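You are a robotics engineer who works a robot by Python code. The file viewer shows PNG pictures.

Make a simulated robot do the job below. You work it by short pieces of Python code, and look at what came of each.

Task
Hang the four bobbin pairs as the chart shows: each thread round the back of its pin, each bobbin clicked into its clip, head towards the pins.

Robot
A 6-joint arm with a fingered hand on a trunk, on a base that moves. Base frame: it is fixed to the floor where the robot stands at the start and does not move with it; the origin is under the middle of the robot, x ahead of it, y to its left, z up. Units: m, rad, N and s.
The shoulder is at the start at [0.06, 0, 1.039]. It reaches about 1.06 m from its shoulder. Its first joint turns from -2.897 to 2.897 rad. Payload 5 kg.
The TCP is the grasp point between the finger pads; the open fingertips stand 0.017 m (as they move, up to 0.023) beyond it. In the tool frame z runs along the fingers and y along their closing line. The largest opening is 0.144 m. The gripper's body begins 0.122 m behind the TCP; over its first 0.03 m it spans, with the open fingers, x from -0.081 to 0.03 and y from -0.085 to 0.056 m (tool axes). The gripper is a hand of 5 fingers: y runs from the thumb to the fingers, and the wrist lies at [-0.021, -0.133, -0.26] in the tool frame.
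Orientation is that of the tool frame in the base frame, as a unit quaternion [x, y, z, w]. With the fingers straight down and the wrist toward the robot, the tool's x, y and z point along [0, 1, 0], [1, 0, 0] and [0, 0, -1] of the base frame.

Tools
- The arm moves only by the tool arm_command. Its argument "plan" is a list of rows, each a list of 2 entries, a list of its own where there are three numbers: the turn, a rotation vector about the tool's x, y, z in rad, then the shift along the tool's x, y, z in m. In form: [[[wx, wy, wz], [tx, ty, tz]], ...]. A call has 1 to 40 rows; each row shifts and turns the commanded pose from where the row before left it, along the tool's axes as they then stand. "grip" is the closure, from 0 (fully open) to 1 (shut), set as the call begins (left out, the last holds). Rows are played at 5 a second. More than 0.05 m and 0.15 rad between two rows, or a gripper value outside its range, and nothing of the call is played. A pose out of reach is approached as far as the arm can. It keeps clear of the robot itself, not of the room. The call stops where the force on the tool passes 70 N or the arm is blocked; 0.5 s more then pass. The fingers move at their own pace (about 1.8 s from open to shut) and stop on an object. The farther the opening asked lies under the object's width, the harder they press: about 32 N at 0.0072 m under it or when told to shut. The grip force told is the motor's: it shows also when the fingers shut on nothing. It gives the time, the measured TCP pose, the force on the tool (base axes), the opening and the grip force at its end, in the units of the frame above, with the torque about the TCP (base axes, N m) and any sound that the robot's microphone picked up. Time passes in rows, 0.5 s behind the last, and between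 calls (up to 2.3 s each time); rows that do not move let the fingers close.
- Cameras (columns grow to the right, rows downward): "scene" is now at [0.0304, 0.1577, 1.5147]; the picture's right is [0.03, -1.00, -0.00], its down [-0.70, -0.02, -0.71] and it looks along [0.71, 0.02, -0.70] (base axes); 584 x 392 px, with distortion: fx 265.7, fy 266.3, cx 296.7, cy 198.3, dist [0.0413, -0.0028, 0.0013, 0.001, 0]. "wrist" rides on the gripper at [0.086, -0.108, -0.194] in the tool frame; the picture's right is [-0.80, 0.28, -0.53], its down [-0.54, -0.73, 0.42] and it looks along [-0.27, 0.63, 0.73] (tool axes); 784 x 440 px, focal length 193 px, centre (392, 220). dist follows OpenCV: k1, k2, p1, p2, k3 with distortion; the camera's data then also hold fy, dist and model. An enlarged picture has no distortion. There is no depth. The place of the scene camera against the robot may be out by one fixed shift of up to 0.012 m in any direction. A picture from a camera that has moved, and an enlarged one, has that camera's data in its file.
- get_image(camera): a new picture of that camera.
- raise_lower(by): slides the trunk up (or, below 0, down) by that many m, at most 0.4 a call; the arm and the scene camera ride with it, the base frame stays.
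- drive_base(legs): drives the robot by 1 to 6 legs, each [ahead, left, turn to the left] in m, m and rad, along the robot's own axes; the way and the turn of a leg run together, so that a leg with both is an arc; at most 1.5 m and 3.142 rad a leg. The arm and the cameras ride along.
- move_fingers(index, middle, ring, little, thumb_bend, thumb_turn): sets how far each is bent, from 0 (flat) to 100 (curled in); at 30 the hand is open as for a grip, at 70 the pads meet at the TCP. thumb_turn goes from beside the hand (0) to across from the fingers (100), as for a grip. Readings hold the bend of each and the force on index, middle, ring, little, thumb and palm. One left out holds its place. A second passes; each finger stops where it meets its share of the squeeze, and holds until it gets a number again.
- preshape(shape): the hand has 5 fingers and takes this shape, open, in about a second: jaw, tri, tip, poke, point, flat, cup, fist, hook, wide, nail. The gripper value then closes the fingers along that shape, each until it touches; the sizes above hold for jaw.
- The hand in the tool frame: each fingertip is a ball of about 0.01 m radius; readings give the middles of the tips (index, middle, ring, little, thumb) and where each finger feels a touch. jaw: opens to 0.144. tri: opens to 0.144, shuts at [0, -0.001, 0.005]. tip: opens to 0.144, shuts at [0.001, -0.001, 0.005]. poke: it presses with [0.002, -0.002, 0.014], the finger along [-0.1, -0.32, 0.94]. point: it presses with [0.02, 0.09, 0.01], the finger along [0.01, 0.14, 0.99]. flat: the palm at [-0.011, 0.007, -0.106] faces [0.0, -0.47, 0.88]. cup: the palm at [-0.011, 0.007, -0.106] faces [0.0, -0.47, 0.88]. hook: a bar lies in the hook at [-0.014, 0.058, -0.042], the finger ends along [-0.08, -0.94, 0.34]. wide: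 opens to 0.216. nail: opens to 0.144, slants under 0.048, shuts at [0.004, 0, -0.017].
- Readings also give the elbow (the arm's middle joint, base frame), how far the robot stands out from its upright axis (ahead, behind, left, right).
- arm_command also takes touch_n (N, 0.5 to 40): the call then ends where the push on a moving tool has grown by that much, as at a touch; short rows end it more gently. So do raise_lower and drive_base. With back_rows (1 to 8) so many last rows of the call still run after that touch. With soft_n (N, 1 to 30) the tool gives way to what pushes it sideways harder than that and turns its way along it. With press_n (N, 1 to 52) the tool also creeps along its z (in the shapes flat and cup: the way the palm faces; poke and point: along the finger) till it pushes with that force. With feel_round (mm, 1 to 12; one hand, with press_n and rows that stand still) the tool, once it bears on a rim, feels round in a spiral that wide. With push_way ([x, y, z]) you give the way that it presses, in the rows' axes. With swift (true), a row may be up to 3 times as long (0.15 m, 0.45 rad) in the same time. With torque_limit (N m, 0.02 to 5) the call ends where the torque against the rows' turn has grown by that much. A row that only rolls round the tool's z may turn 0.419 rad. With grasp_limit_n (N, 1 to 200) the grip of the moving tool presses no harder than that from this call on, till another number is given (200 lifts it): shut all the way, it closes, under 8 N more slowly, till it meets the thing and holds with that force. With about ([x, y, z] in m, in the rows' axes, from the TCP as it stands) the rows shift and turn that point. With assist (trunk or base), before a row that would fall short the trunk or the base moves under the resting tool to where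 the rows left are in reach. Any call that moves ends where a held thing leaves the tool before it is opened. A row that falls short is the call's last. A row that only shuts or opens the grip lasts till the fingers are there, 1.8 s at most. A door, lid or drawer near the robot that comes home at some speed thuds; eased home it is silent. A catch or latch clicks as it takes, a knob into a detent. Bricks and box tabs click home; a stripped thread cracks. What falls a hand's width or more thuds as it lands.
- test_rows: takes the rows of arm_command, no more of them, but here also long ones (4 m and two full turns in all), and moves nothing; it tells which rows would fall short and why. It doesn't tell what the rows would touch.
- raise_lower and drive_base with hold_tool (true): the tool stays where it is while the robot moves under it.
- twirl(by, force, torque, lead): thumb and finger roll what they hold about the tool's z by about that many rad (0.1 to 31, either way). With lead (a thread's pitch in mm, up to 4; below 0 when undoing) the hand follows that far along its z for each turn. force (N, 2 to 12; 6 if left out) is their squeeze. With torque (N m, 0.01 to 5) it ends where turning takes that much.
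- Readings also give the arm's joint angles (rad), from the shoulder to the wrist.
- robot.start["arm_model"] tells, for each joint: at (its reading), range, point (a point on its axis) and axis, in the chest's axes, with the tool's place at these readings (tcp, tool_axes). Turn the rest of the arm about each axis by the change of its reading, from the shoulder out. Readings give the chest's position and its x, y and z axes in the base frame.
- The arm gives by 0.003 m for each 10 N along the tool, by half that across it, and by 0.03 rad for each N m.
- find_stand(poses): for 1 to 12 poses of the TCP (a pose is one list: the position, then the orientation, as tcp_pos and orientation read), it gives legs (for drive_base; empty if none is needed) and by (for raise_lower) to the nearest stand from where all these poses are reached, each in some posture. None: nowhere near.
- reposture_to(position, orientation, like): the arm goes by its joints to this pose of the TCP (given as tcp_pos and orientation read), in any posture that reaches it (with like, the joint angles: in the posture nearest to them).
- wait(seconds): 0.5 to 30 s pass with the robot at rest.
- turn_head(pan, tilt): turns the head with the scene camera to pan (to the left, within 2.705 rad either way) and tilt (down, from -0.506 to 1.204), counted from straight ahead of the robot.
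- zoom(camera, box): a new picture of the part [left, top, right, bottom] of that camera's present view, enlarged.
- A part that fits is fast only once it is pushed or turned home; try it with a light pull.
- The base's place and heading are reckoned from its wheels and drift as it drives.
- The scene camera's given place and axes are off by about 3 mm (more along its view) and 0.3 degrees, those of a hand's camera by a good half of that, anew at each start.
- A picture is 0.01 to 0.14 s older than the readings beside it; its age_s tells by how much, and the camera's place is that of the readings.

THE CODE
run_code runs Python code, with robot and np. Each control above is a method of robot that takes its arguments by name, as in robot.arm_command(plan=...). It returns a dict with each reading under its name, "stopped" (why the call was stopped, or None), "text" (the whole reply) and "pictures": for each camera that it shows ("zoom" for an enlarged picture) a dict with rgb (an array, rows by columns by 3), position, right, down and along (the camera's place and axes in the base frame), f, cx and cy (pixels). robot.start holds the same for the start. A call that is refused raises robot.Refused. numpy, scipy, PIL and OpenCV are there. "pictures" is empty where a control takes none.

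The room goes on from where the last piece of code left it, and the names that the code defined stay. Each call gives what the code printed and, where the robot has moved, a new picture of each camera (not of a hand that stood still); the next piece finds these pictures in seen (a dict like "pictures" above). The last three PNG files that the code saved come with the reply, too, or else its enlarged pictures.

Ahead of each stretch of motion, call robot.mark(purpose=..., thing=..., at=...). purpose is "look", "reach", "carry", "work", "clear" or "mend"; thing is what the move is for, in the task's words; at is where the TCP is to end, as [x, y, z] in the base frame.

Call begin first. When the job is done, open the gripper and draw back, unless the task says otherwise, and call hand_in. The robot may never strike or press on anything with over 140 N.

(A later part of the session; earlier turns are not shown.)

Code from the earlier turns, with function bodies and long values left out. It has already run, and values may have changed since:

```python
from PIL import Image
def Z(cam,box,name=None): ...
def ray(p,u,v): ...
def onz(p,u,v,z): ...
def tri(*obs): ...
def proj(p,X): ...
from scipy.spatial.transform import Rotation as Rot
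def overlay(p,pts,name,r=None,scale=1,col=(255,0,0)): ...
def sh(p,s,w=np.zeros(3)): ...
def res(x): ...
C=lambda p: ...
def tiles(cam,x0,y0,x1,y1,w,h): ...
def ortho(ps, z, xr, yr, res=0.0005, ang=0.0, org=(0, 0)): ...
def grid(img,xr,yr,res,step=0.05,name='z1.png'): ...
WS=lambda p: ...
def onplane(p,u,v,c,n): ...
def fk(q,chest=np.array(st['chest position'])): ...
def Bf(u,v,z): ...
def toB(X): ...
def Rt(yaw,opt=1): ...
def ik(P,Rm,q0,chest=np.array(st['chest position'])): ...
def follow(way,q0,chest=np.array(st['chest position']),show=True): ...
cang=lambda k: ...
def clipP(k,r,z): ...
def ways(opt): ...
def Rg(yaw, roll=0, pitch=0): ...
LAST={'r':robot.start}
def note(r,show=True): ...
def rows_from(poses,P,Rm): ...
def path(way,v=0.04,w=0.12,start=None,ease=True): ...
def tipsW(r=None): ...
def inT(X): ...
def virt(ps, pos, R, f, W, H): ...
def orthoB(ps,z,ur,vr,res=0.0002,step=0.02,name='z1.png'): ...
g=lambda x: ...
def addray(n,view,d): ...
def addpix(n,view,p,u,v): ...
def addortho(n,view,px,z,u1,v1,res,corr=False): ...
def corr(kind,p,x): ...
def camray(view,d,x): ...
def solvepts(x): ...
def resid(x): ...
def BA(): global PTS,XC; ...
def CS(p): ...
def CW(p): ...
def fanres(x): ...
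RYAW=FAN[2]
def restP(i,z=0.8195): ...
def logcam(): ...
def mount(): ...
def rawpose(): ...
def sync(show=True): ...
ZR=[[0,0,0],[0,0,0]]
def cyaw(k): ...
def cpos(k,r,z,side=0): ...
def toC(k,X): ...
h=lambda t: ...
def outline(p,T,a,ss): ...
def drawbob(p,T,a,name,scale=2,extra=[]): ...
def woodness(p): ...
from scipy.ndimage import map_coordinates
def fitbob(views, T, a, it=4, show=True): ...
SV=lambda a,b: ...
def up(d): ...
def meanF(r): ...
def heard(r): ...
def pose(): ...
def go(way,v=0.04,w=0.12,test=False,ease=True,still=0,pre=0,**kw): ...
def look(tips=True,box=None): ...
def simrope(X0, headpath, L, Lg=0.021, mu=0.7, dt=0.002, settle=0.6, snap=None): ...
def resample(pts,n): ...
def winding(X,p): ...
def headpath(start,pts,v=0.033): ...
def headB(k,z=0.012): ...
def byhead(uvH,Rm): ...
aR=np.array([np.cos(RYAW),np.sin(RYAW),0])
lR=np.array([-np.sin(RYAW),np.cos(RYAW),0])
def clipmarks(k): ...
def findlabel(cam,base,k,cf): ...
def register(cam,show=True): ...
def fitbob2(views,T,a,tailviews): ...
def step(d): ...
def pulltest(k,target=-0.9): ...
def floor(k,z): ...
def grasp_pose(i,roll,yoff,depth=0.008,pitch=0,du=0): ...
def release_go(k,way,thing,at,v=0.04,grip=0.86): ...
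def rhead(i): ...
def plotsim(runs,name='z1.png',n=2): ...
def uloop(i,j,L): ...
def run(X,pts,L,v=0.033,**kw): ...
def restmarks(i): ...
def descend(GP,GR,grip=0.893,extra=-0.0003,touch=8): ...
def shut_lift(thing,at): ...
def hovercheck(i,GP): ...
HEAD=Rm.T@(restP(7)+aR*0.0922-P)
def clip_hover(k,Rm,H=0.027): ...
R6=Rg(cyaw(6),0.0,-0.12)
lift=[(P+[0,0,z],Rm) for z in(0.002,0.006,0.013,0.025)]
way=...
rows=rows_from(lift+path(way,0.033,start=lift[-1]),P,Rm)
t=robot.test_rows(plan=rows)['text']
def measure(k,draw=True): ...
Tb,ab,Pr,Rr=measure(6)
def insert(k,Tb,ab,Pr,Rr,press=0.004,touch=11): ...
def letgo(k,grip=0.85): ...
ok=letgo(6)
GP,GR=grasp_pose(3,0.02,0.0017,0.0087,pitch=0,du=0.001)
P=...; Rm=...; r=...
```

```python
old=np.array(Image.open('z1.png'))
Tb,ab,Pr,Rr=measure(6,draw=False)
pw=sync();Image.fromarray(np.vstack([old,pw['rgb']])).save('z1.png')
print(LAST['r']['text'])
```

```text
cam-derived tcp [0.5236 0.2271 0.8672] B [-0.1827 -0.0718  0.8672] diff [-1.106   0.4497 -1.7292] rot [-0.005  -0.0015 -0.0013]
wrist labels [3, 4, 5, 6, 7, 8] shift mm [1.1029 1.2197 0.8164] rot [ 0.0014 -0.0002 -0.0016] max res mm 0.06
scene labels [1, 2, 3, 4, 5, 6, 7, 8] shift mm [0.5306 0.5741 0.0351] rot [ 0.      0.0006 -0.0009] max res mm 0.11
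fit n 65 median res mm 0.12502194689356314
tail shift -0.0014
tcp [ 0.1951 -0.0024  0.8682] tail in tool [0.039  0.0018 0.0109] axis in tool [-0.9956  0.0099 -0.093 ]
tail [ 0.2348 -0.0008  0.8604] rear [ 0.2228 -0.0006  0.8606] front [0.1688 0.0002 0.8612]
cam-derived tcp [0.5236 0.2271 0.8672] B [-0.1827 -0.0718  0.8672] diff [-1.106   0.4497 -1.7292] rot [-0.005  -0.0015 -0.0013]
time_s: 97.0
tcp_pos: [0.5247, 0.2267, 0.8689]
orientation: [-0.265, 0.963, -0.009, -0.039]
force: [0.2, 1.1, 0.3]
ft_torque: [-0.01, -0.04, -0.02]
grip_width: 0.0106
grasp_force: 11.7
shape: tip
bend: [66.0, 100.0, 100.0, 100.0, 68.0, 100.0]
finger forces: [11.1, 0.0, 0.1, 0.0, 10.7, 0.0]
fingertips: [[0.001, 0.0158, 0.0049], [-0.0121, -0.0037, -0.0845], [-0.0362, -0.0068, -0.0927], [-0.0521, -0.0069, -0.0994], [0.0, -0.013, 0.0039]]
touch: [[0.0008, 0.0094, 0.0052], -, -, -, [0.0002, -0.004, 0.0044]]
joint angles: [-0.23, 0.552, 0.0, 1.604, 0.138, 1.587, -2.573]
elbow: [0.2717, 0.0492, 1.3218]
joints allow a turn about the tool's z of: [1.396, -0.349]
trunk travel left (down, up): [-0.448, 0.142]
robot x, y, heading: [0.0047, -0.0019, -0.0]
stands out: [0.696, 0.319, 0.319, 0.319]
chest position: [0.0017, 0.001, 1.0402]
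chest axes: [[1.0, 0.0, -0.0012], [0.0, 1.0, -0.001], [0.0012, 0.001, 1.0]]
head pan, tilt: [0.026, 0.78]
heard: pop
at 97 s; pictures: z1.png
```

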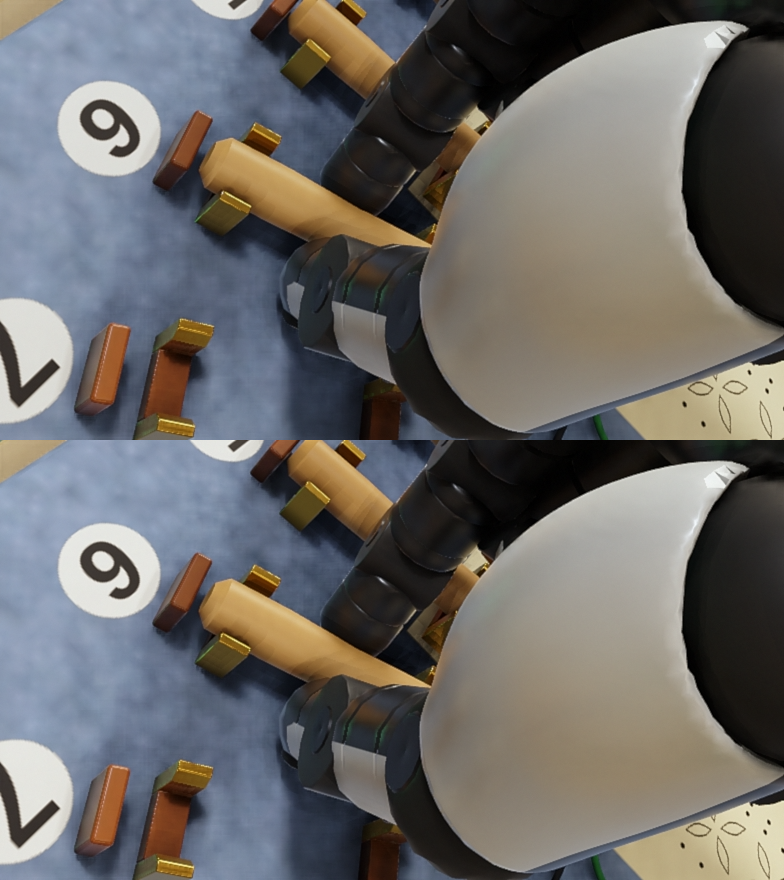

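```python
y=cyaw(6);a6=np.array([np.cos(y),np.sin(y),0]);l6=np.array([-np.sin(y),np.cos(y),0])
robot.mark(purpose='mend',thing='black bobbin into clip 6 again',at=Pr.tolist())
rows=[up(0.006),step(-a6*0.0012+l6*0.0004+[0,0,0.007])]+[up(-0.004)]*3+[up(-0.0025),up(-0.002),up(-0.001),ZR,ZR,ZR]
r=note(robot.arm_command(plan=rows))
def letgo(k,grip=0.83):
    robot.mark(purpose='clear',thing='bobbin in clip %d'%k,at=(pose()[0]+[0,0,0.04]).tolist())
    r=note(robot.arm_command(plan=[up(0.0009),up(0.0012),up(0.0018),up(0.002),ZR],grip=grip));print(r['fingertips'][0],r['fingertips'][4]);sync(False)
    return not heard(r) and r['grasp_force']<1 and max(r['finger forces'])<0.6
ok=False
if heard(r)==['heard: snap']: ok=letgo(6)
print(ok);pw=sync();Image.fromarray(pw['rgb']).save('z1.png')
```

```text
t 99.3 stop None tcp [0.5223 0.2267 0.8667] B [-0.1841 -0.072   0.8667] F [-1.5, -0.7, 8.6] w 0.011 gf 12.2 ff [12.2, 0.0, 0.1, 0.1, 13.3, 0.1]
    ['mean force: [-0.71, -1.01, 8.09]', 'touch: [[0.0005, 0.0094, 0.0047], -, -, -, [-0.0003, -0.0062, 0.0052]]', "joints allow a turn about the tool's z of: [1.396, -0.349]", 'heard: snap']
t 102.5 stop None tcp [0.5231 0.2265 0.8684] B [-0.1833 -0.0723  0.8684] F [1.3, -0.7, 0.1] w 0.0201 gf 2.5 ff [0.6, 0.0, 0.1, 0.0, 0.5, 0.0]
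    ['touch: [[0.0015, 0.0079, 0.0051], -, -, -, [0.0021, -0.0065, 0.0061]]', "joints allow a turn about the tool's z of: [1.396, -0.349]", 'heard: pop']
[0.0025, 0.0166, 0.0045] [0.0003, -0.0161, 0.0025]
False
cam-derived tcp [0.5229 0.2271 0.8679] B [-0.1834 -0.0717  0.8679] diff [-0.2082  0.5649 -0.4772] rot [ 0.001   0.0022 -0.    ]
at 103 s; pictures: scene, wrist, z1.png
```

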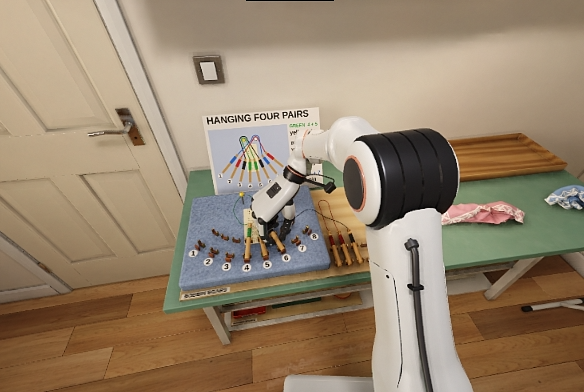

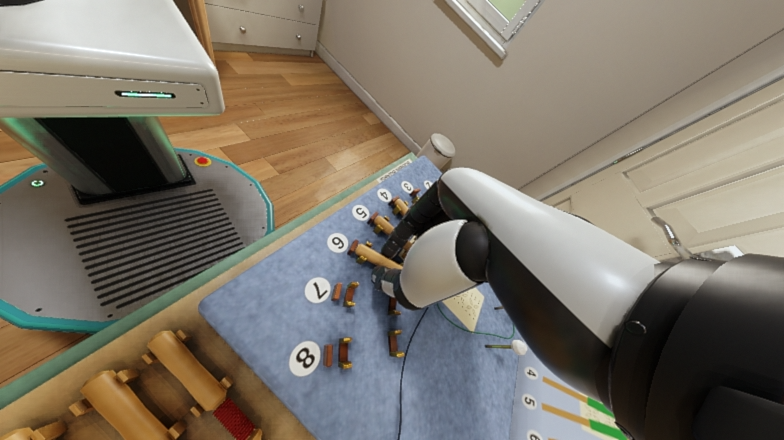

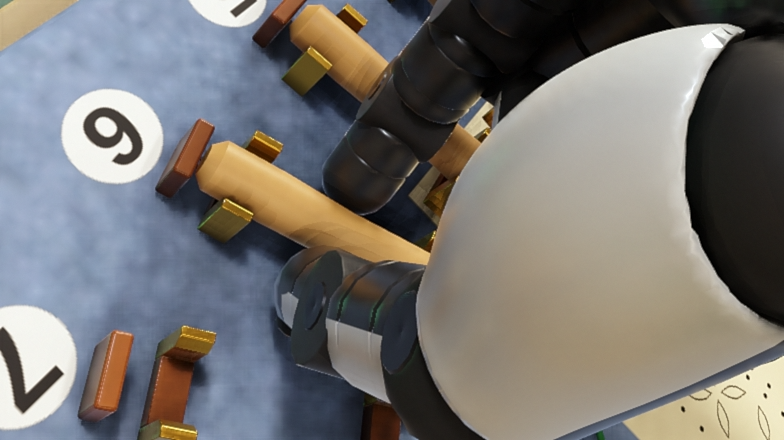

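```python
robot.mark(purpose='mend',thing='black bobbin into clip 6, gripped higher',at=pose()[0].tolist())
r=note(robot.arm_command(plan=[up(0.0008),ZR,ZR,ZR,ZR],grip=1.0));print(r['fingertips'][0],r['fingertips'][4])
Tb,ab,Pr,Rr=measure(6)
```

```text
t 104.2 stop None tcp [0.5236 0.2271 0.8699] B [-0.1827 -0.0718  0.8699] F [-1.1, 0.0, 1.6] w 0.0132 gf 12.0 ff [9.2, 0.0, 0.0, 0.0, 8.8, 0.1]
    ['mean force: [-0.3, -0.02, 0.32]', 'touch: [[0.0011, 0.0087, 0.0057], -, -, -, [0.0008, -0.0051, 0.0065]]', "joints allow a turn about the tool's z of: [1.396, -0.349]"]
[0.0007, 0.0152, 0.0045] [0.0006, -0.013, 0.0031]
cam-derived tcp [0.5231 0.2261 0.8698] B [-0.1834 -0.0727  0.8698] diff [-0.47   -1.0198 -0.0717] rot [-0.0005  0.002  -0.0009]
wrist labels [3, 4, 5, 6, 7, 8] shift mm [0.3959 1.8773 0.554 ] rot [ 0.0009 -0.     -0.0002] max res mm 0.06
scene labels [1, 2, 3, 4, 5, 6, 7, 8] shift mm [ 0.518   0.5497 -0.006 ] rot [ 0.0001  0.0006 -0.0009] max res mm 0.11
fit n 65 median res mm 0.13878752836244265
tail shift -0.001
tcp [ 0.1965 -0.0022  0.8705] tail in tool [0.0383 0.0016 0.0133] axis in tool [-0.9969  0.0052 -0.0786]
tail [ 0.2358 -0.0007  0.8603] rear [ 0.2238 -0.0006  0.8603] front [ 0.1698 -0.0001  0.8602]
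at 104 s; pictures: scene, wrist, z1.png, z2.png
```

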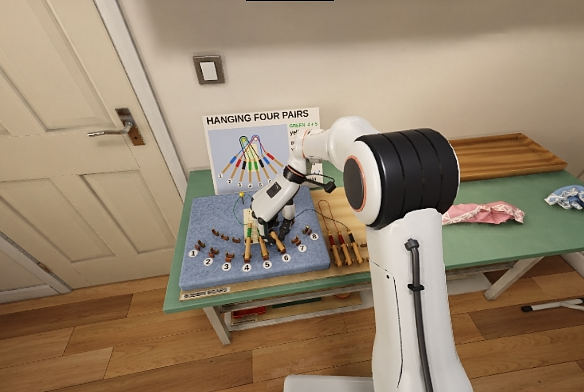

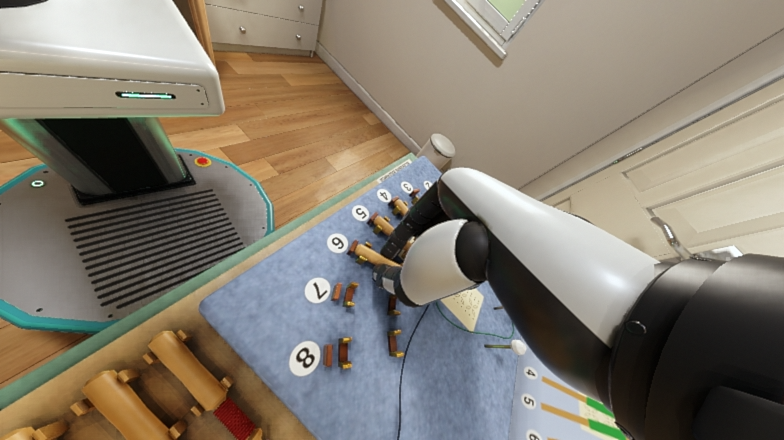

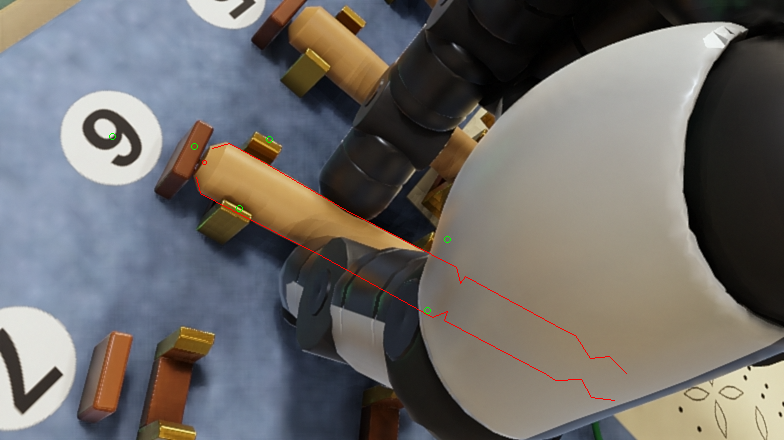

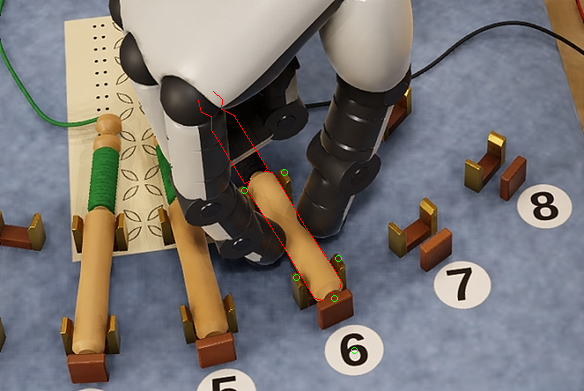

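```python
rows=[up(0.002),up(0.004),step(l6*0.0004+[0,0,0.005])]+[up(-0.004),up(-0.004),up(-0.003),up(-0.002),up(-0.001),ZR,ZR,ZR]
r=note(robot.arm_command(plan=rows));print(r['fingertips'][0],r['fingertips'][4])
```

```text
t 106.5 stop None tcp [0.5217 0.2283 0.869 ] B [-0.1844 -0.0703  0.869 ] F [0.8, -3.9, 6.0] w 0.0137 gf 12.2 ff [9.2, 0.0, 0.0, 0.1, 13.0, 0.1]
    ['mean force: [0.31, -2.97, 6.6]', 'touch: [[0.0015, 0.007, 0.0066], -, -, -, [0.0009, -0.0067, 0.0057]]', "joints allow a turn about the tool's z of: [1.396, -0.349]", 'heard: snap']
[0.0007, 0.0152, 0.0045] [0.0015, -0.0137, 0.0039]
at 107 s; pictures: scene, wrist
```

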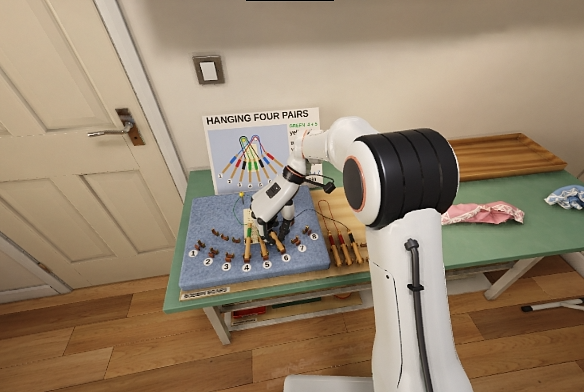

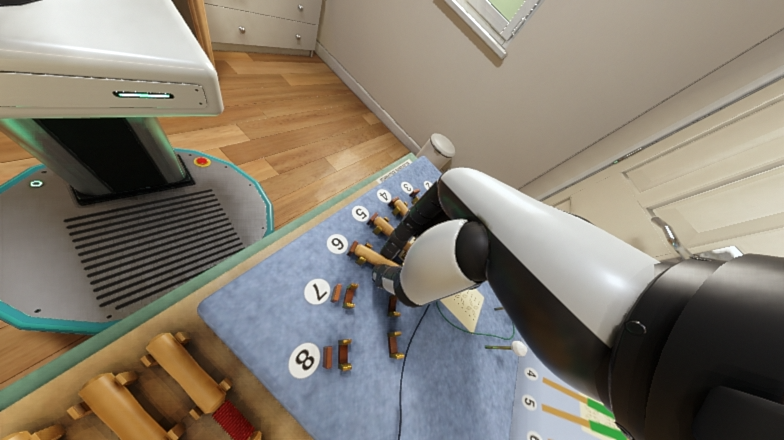

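```python
def letgo(k,grip=0.84,keep=3.2):
    f=meanF(LAST['r']);f=np.array(LAST['r']['force']) if f is None else f
    robot.mark(purpose='clear',thing='bobbin in clip %d'%k,at=(pose()[0]+[0,0,0.04]).tolist())
    d=np.array([f[0]/5000,f[1]/5000,max(0,(f[2]-keep)/2800)])
    if d[2]>0.0004:
        r=note(robot.arm_command(plan=[step(d/2)]*2))
        if heard(r): return False
    r=note(robot.arm_command(plan=[ZR],grip=grip));print(r['fingertips'][0],r['fingertips'][4]);pw=sync(False);Image.fromarray(pw['rgb']).save('z1.png')
    return not heard(r) and r['grasp_force']<1 and max(r['finger forces'])<0.6
ok=letgo(6);print(ok)
```

```text
t 107.1 stop None tcp [0.5217 0.2279 0.8693] B [-0.1844 -0.0707  0.8693] F [-0.1, -0.8, 4.0] w 0.0129 gf 12.0 ff [9.2, 0.1, 0.1, 0.0, 10.3, 0.0]
    ['touch: [[0.0011, 0.0075, 0.0059], -, -, -, [-0.0002, -0.0052, 0.0061]]', "joints allow a turn about the tool's z of: [1.396, -0.349]"]
t 109.5 stop None tcp [0.5215 0.2271 0.8704] B [-0.1848 -0.0714  0.8704] F [0.6, 0.7, -0.5] w 0.0263 gf 0.0 ff [0.0, 0.0, 0.0, 0.1, 0.0, 0.0]
    ['mean force: [0.47, -0.03, 0.61]', "joints allow a turn about the tool's z of: [1.396, -0.349]"]
[0.0015, 0.0223, 0.0046] [-0.0001, -0.0223, 0.0035]
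True
at 109 s; pictures: scene, wrist, z1.png
```

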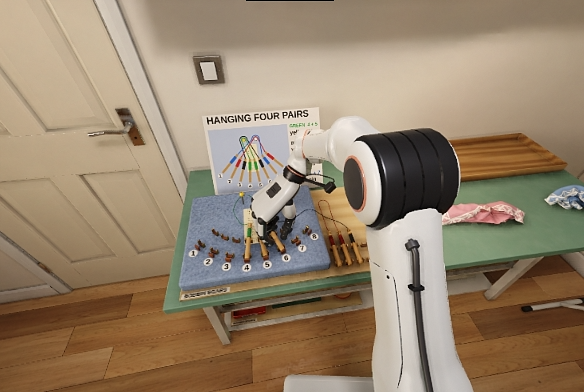

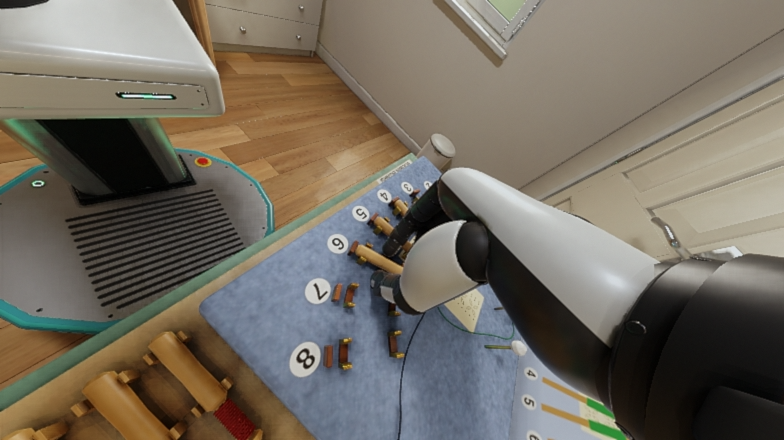

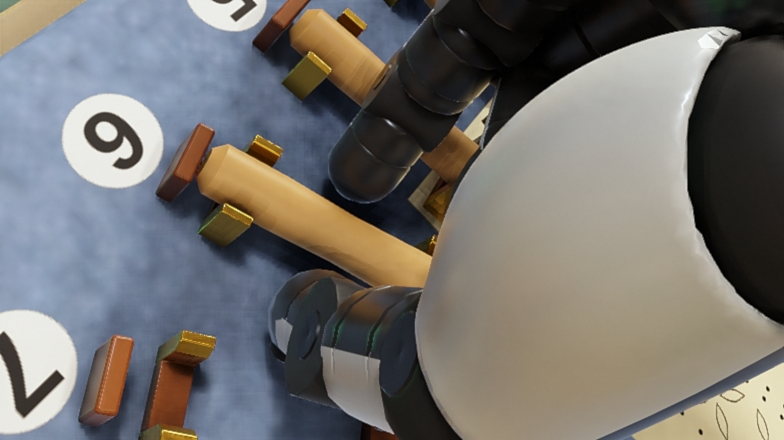

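```python
GP,GR=grasp_pose(3,0.02,0.0017,0.009,pitch=0,du=0.0)
P,Rm=pose();robot.mark(purpose='reach',thing='black bobbin in the nearer rest',at=GP.tolist())
r=go([(P+[0,0,0.035],Rm),(Bf(-0.205,-0.15,0.925),Rg(cyaw(6)-0.12,0,-0.05)),(Bf(-0.233,-0.28,0.905),Rg(RYAW+0.02,0.02,0)),(GP+[0,0,0.025],GR)],v=0.035,grip=0.80)
hovercheck(3,GP);Z('scene',[215,180,375,280],'z3.png');
```

```text
t 112.7 stop None tcp [ 0.5173 -0.0192  0.8514] B [-0.2342 -0.3128  0.8514] F [0.5, -1.0, 0.6] w 0.0258 gf 0.1 ff [0.0, 0.0, 0.0, 0.0, 0.0, 0.0]
    ["joints allow a turn about the tool's z of: [1.571, -0.175]"]
cam-derived tcp [ 0.5164 -0.0215  0.8501] B [-0.2355 -0.3148  0.8501] diff [-0.9181 -2.2522 -1.3121] rot [-0.0001  0.0012 -0.0009]
error to hover [-2.6994  0.0984  2.7202]
[[0.0001, 0.0257, 0.0055], [-0.0113, -0.0045, -0.0677], [-0.0349, -0.0104, -0.0796], [-0.0517, -0.0103, -0.0888], [-0.0001, -0.0266, 0.0053]]
at 113 s; pictures: scene, wrist, z1.png, z2.png, z3.png
```

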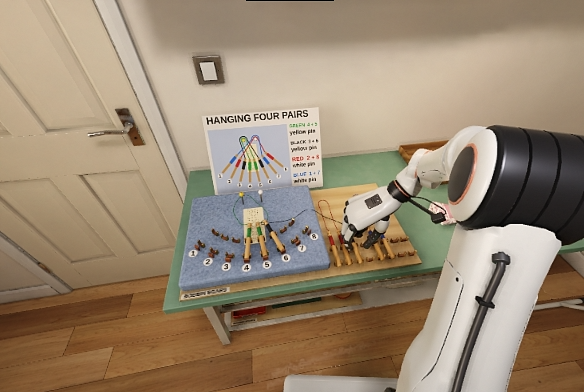

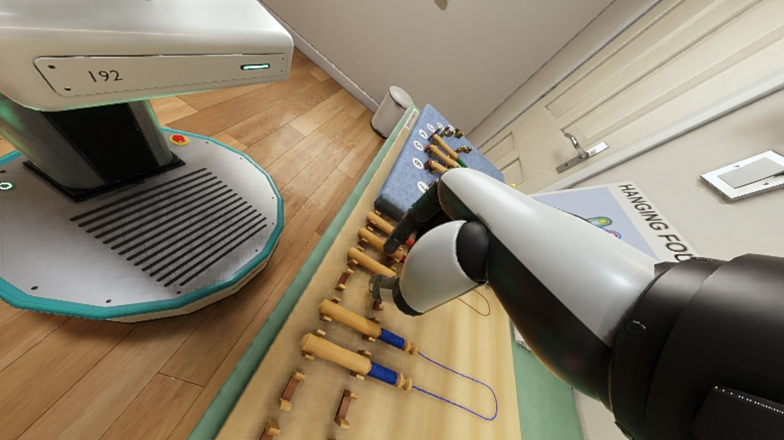

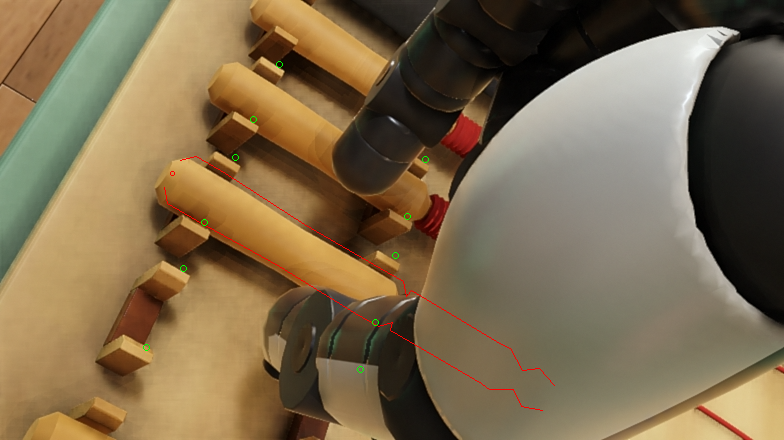

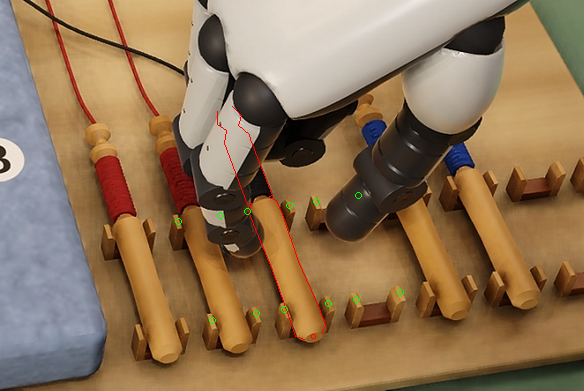

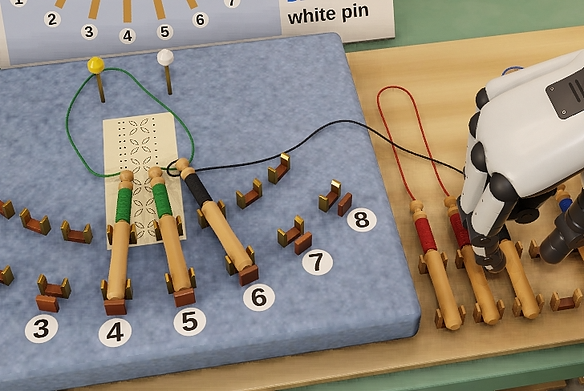

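```python
fs=register('scene')
q=fs(Z('scene',[250,212,290,240]));Image.fromarray(q['rgb']).resize((1168,782),Image.LANCZOS).save('z1.png')
TT=[fs(p) for p in tiles('scene',215,180,345,262,96,64)]
orthoB(TT,0.8485,(-0.2,0.08),(-0.25,0.12),res=0.0003,name='z2.png');
```

```text
scene labels [1, 2, 3, 4, 5, 6, 7, 8] shift mm [ 0.5583  0.4751 -0.0111] rot [ 0.0001  0.0005 -0.0009] max res mm 0.10
at 113 s; pictures: z1.png, z2.png
```

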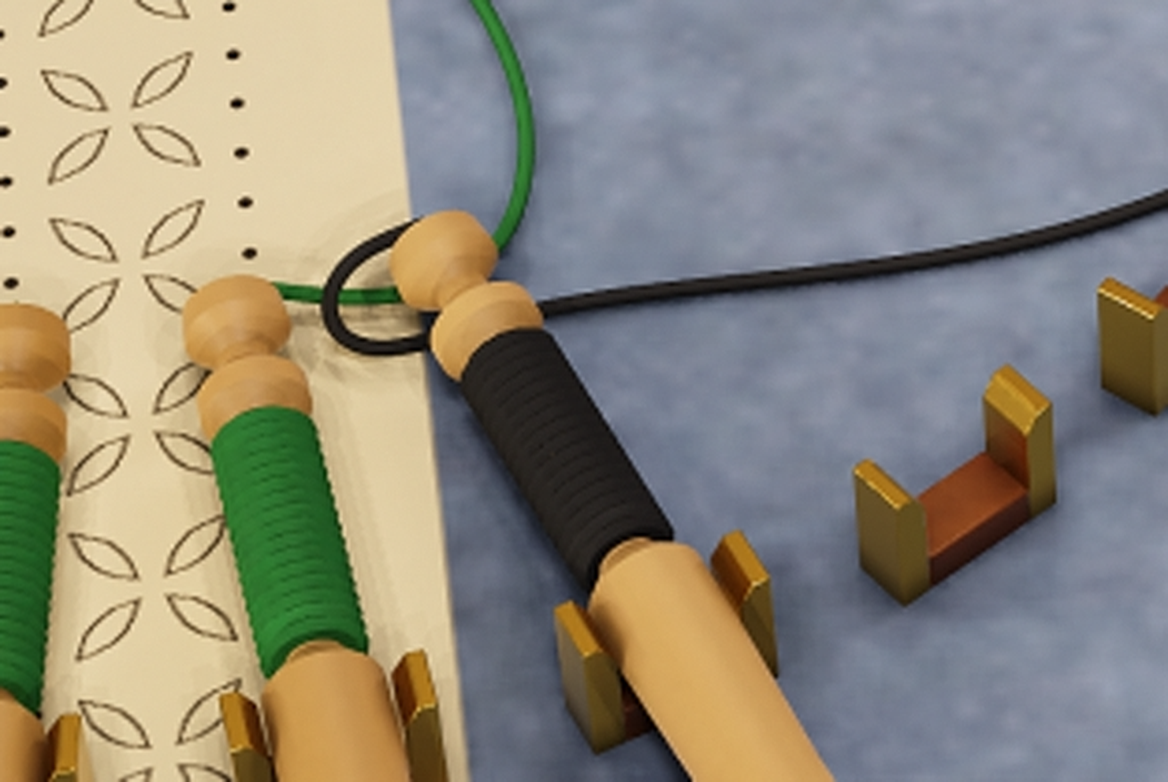

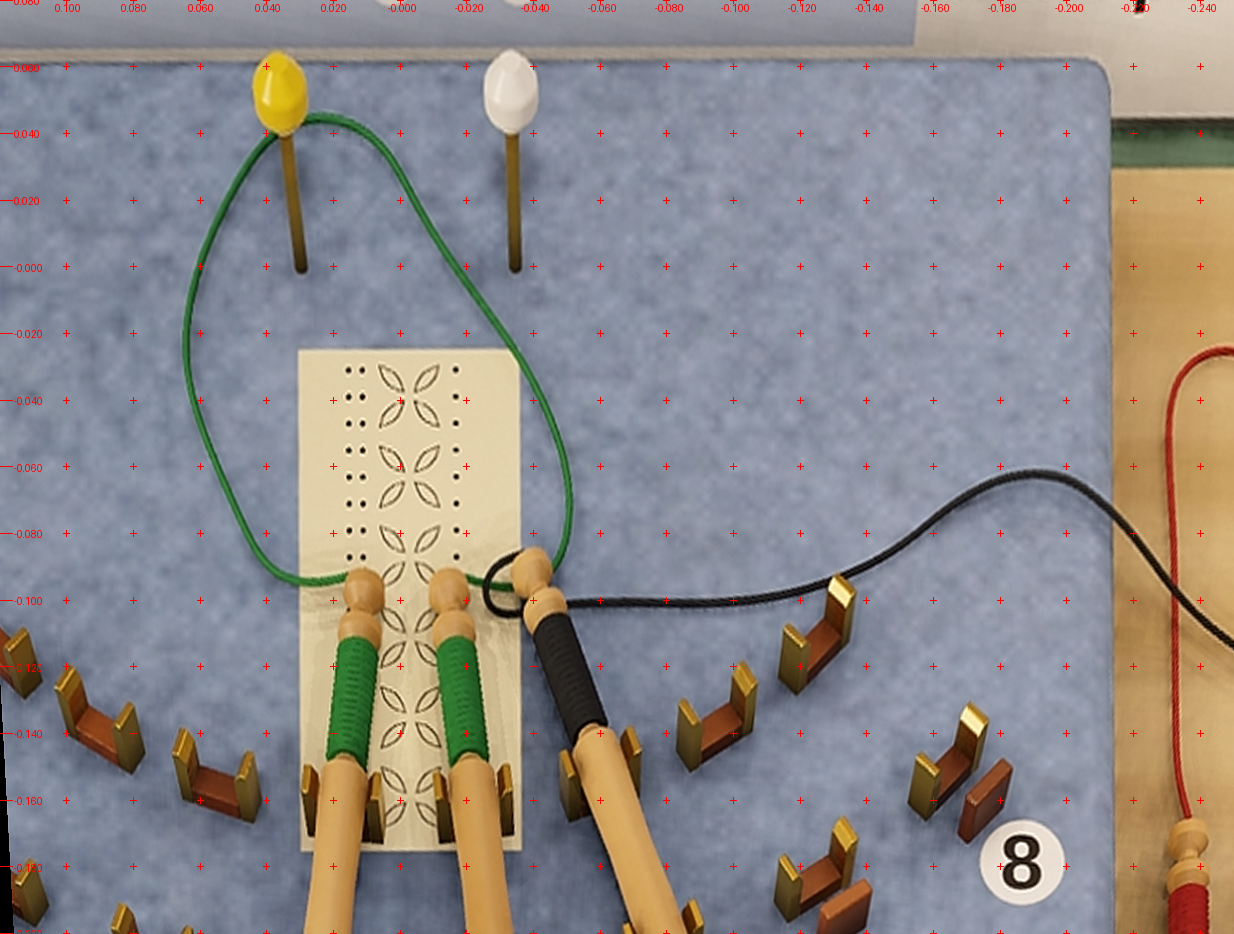

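```python
P,Rm=rawpose();LAST['pose']=(P+[0,0,0.0006],Rm,LAST['r']['time_s'])
r=descend(GP,GR,extra=0.0)
```

```text
t 114.7 stop None tcp [ 0.5127 -0.0215  0.8276] B [-0.2392 -0.3142  0.8276] F [-0.4, -0.7, 1.2] w 0.0141 gf 0.0 ff [1.5, 0.0, 0.0, 0.1, 0.2, 0.0]
    ['touch: [[0.0022, 0.0242, 0.0041], -, -, -, [0.0052, -0.0244, 0.0173]]', "joints allow a turn about the tool's z of: [3.316, -0.175]"]
[[0.0015, 0.0173, 0.0059], [-0.0113, -0.0045, -0.0677], [-0.0349, -0.0104, -0.0796], [-0.0517, -0.0103, -0.0888], [0.0, -0.0189, 0.0045]]
cam-derived tcp [ 0.5138 -0.0208  0.8264] B [-0.2379 -0.3137  0.8264] diff [ 1.125   0.6584 -1.1556] rot [ 0.0007 -0.001  -0.0002]
error [0.8791 0.9431 1.442 ]
at 115 s; pictures: scene, wrist, z1.png, z2.png
```

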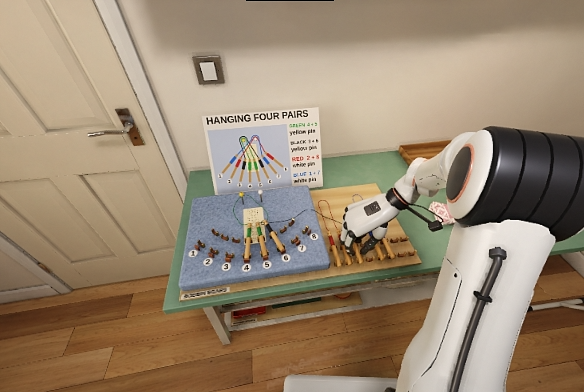

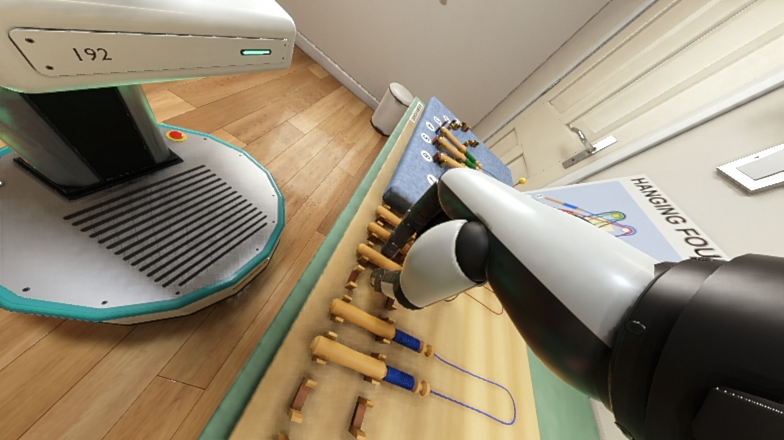

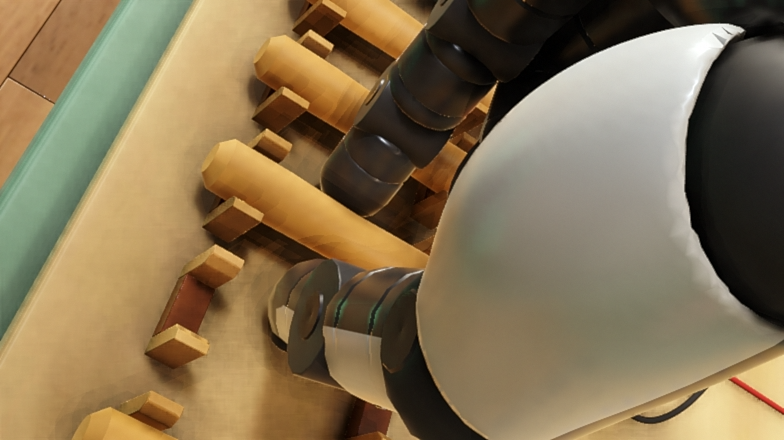

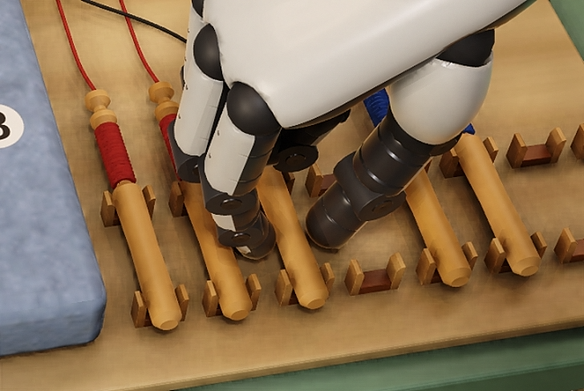

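```python
def shut(dz,du=0.0,dv=0.0):
    r=note(robot.arm_command(plan=[step(aR*du+lR*dv+[0,0,dz]),ZR,ZR,ZR,ZR,ZR],grip=1.0,grasp_limit_n=12));print(r['fingertips'][0],r['fingertips'][4])
    if min(r['finger forces'][0],r['finger forces'][4])<8: r=note(robot.wait(seconds=0.6))
    sync();return min(r['finger forces'][0],r['finger forces'][4])>8
def carry(way,v=0.033):
    P,Rm=pose();lift=[(P+[0,0,z],Rm) for z in(0.002,0.006,0.013,0.025)]
    rows=rows_from(lift+path(way,v,start=lift[-1]),P,Rm);t=robot.test_rows(plan=rows)['text'];assert t.startswith('every'),t
    return note(robot.arm_command(plan=rows))
ok=shut(0.0027,0.001,0.0005)
P,Rm=pose();HEAD=np.array([-0.093,0.001,0.009])
way=[byhead((-0.135,-0.295,0.07),Rg(RYAW)),byhead((-0.065,-0.19,0.22),Rg(RYAW-0.03)),byhead((-0.015,-0.015,0.305),Rg(RYAW-0.1)),byhead((0.045,0.02,0.21),Rg(RYAW-0.16))]
if ok:
    robot.mark(purpose='carry',thing='second black bobbin, its thread round the yellow pin, to clip 3',at=cpos(3,0.197,0.87).tolist())
    r=carry(way);sync()
    Z('scene',[200,150,330,265],'z1.png');Z('wrist',[230,230,420,370],'z2.png')
```

```text
t 116.4 stop None tcp [ 0.5141 -0.0195  0.8299] B [-0.2374 -0.3125  0.8299] F [-1.5, 1.0, 0.7] w 0.011 gf 11.8 ff [10.7, 0.0, 0.0, 0.0, 10.7, 0.0]
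    ['mean force: [0.01, 0.11, -0.13]', 'touch: [[0.0006, 0.0069, 0.005], -, -, -, [0.0001, -0.007, 0.0039]]', "joints allow a turn about the tool's z of: [1.745, -0.175]"]
[0.0015, 0.0137, 0.006] [0.0004, -0.0153, 0.0041]
cam-derived tcp [ 0.514  -0.0195  0.8299] B [-0.2375 -0.3125  0.8299] diff [-0.0957 -0.0491  0.0333] rot [0.0009 0.0005 0.0025]
t 121.9 stop None tcp [0.6383 0.3557 1.0681] B [-0.0463  0.0335  1.0681] F [-0.3, -0.7, -0.5] w 0.0109 gf 12.0 ff [10.3, 0.0, 0.0, 0.0, 10.3, 0.0]
    ['touch: [[0.0013, 0.0067, 0.0053], -, -, -, [0.0002, -0.0066, 0.0045]]', "joints allow a turn about the tool's z of: [2.793, -0.524]"]
cam-derived tcp [0.6377 0.355  1.0678] B [-0.0471  0.033   1.0678] diff [-0.6296 -0.6593 -0.2753] rot [-0.0013 -0.0043 -0.0007]
at 122 s; pictures: scene, wrist, z1.png, z2.png
```

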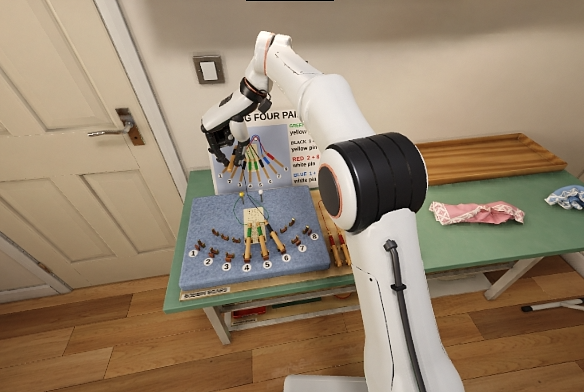

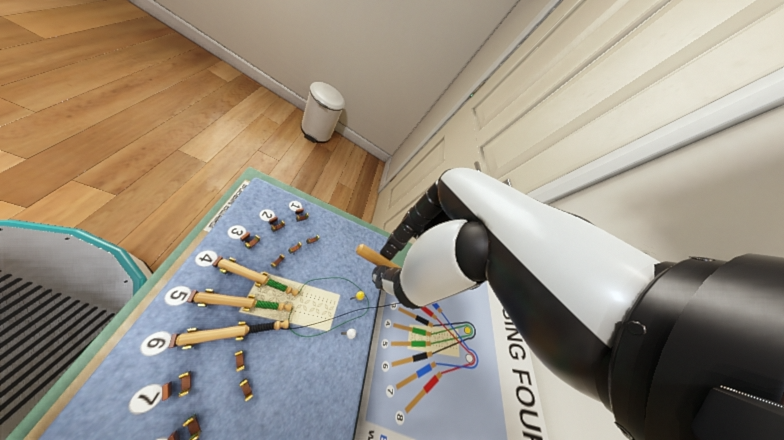

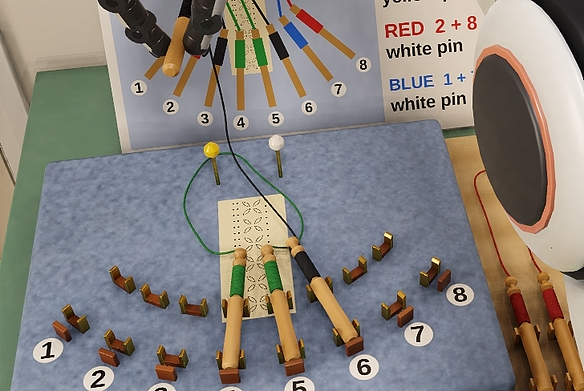

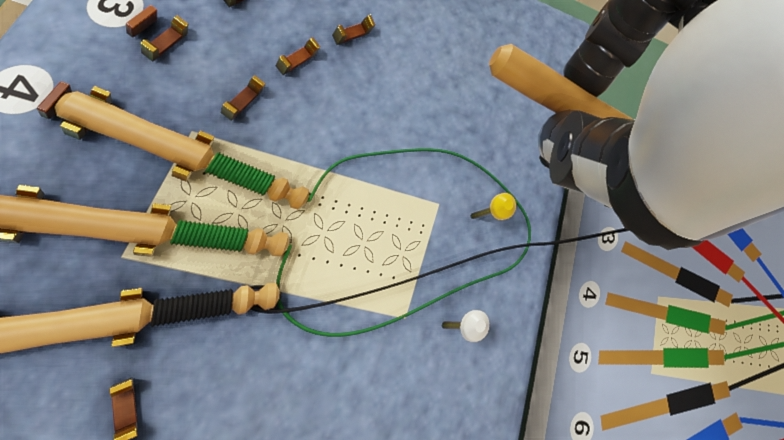

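```python
q=Z('scene',[250,212,290,240]);Image.fromarray(q['rgb']).save('z1.png')
Z('wrist',[268,305,318,345],'z2.png');
```

```text
at 122 s; pictures: z1.png, z2.png
```

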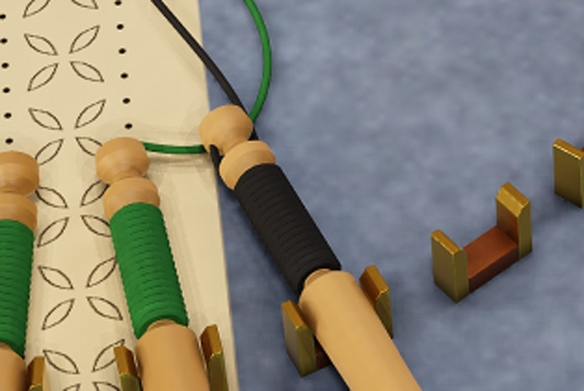

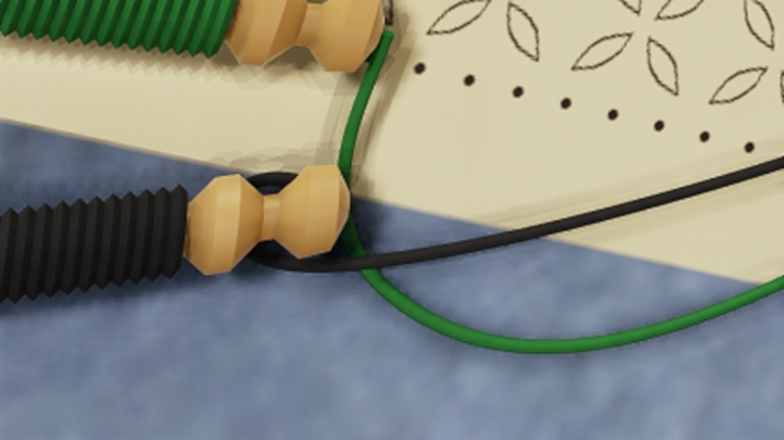

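```python
runs=[]
c=[(0.052,0.045,0.15),(0.025,0.085,0.10),(-0.04,0.085,0.07),(-0.085,0.05,0.055),headB(3,0.04),headB(3)]
for L,mu in((0.325,0.6),(0.335,0.4),(0.345,0.7),(0.37,0.6)):
    X=resample([headB(6,0.004),(-0.05,-0.02,0.001),(0.0,0.003,0.02),(0.035,0.016,0.09),(0.045,0.02,0.21)],41)[0]
    X=simrope(X,[X[-1]],L,dt=0.0007,settle=1.5,mu=mu)[0]
    hp=headpath(X[-1],c,0.025);Y,out=simrope(X,hp,L,dt=0.001,mu=mu);runs.append((Y,out,hp))
plotsim(runs)
```

```text
at 122 s; pictures: z1.png
```

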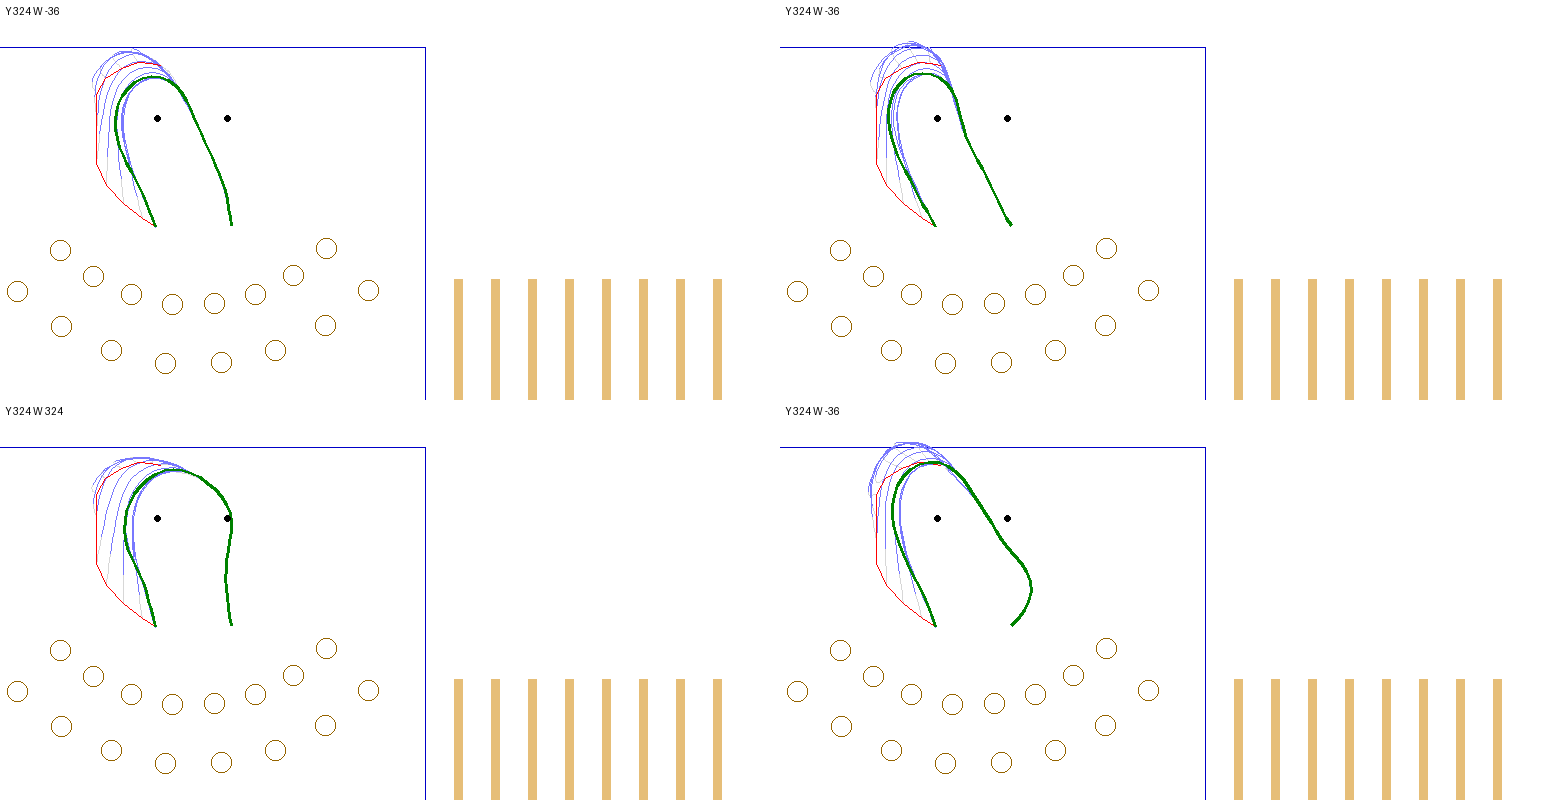

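```python
R3=Rg(cyaw(3))
way=[byhead((0.05,0.048,0.15),Rg(RYAW-0.22)),byhead((0.02,0.09,0.10),Rg(RYAW-0.29)),byhead((-0.045,0.09,0.07),R3),byhead((-0.088,0.055,0.055),R3),clip_hover(3,R3)]
r=go(way,v=0.025)
Tb,ab,Pr,Rr=measure(3);Z('wrist',[410,265,530,380],'z3.png');
```

```text
t 125.5 stop None tcp [0.4969 0.3585 0.8943] B [-0.1848  0.0623  0.8943] F [0.3, 0.6, -1.3] w 0.0109 gf 11.9 ff [10.4, 0.0, 0.0, 0.1, 10.4, 0.0]
    ['touch: [[0.0005, 0.0066, 0.0051], -, -, -, [-0.0004, -0.007, 0.0035]]', "joints allow a turn about the tool's z of: [0.524, -1.396]"]
cam-derived tcp [0.4969 0.3566 0.8926] B [-0.1852  0.0604  0.8926] diff [-0.0251 -1.859  -1.7234] rot [-0.0007 -0.0021  0.0025]
wrist labels [1, 2, 3, 4, 5] shift mm [0.4295 2.8171 2.1933] rot [ 0.0016 -0.0001 -0.0006] max res mm 0.10
scene labels [1, 2, 3, 4, 5, 6, 7, 8] shift mm [ 0.6102  0.4005 -0.0324] rot [ 0.0001  0.0005 -0.0008] max res mm 0.13
fit n 57 median res mm 0.12251389506040614
tail shift -0.0004
tcp [0.1971 0.001  0.8949] tail in tool [0.0384 0.001  0.0093] axis in tool [-0.9992  0.0126  0.0373]
tail [0.2355 0.0018 0.8855] rear [0.2235 0.002  0.8851] front [0.1695 0.0029 0.8832]
at 126 s; pictures: scene, wrist, z1.png, z2.png, z3.png
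```

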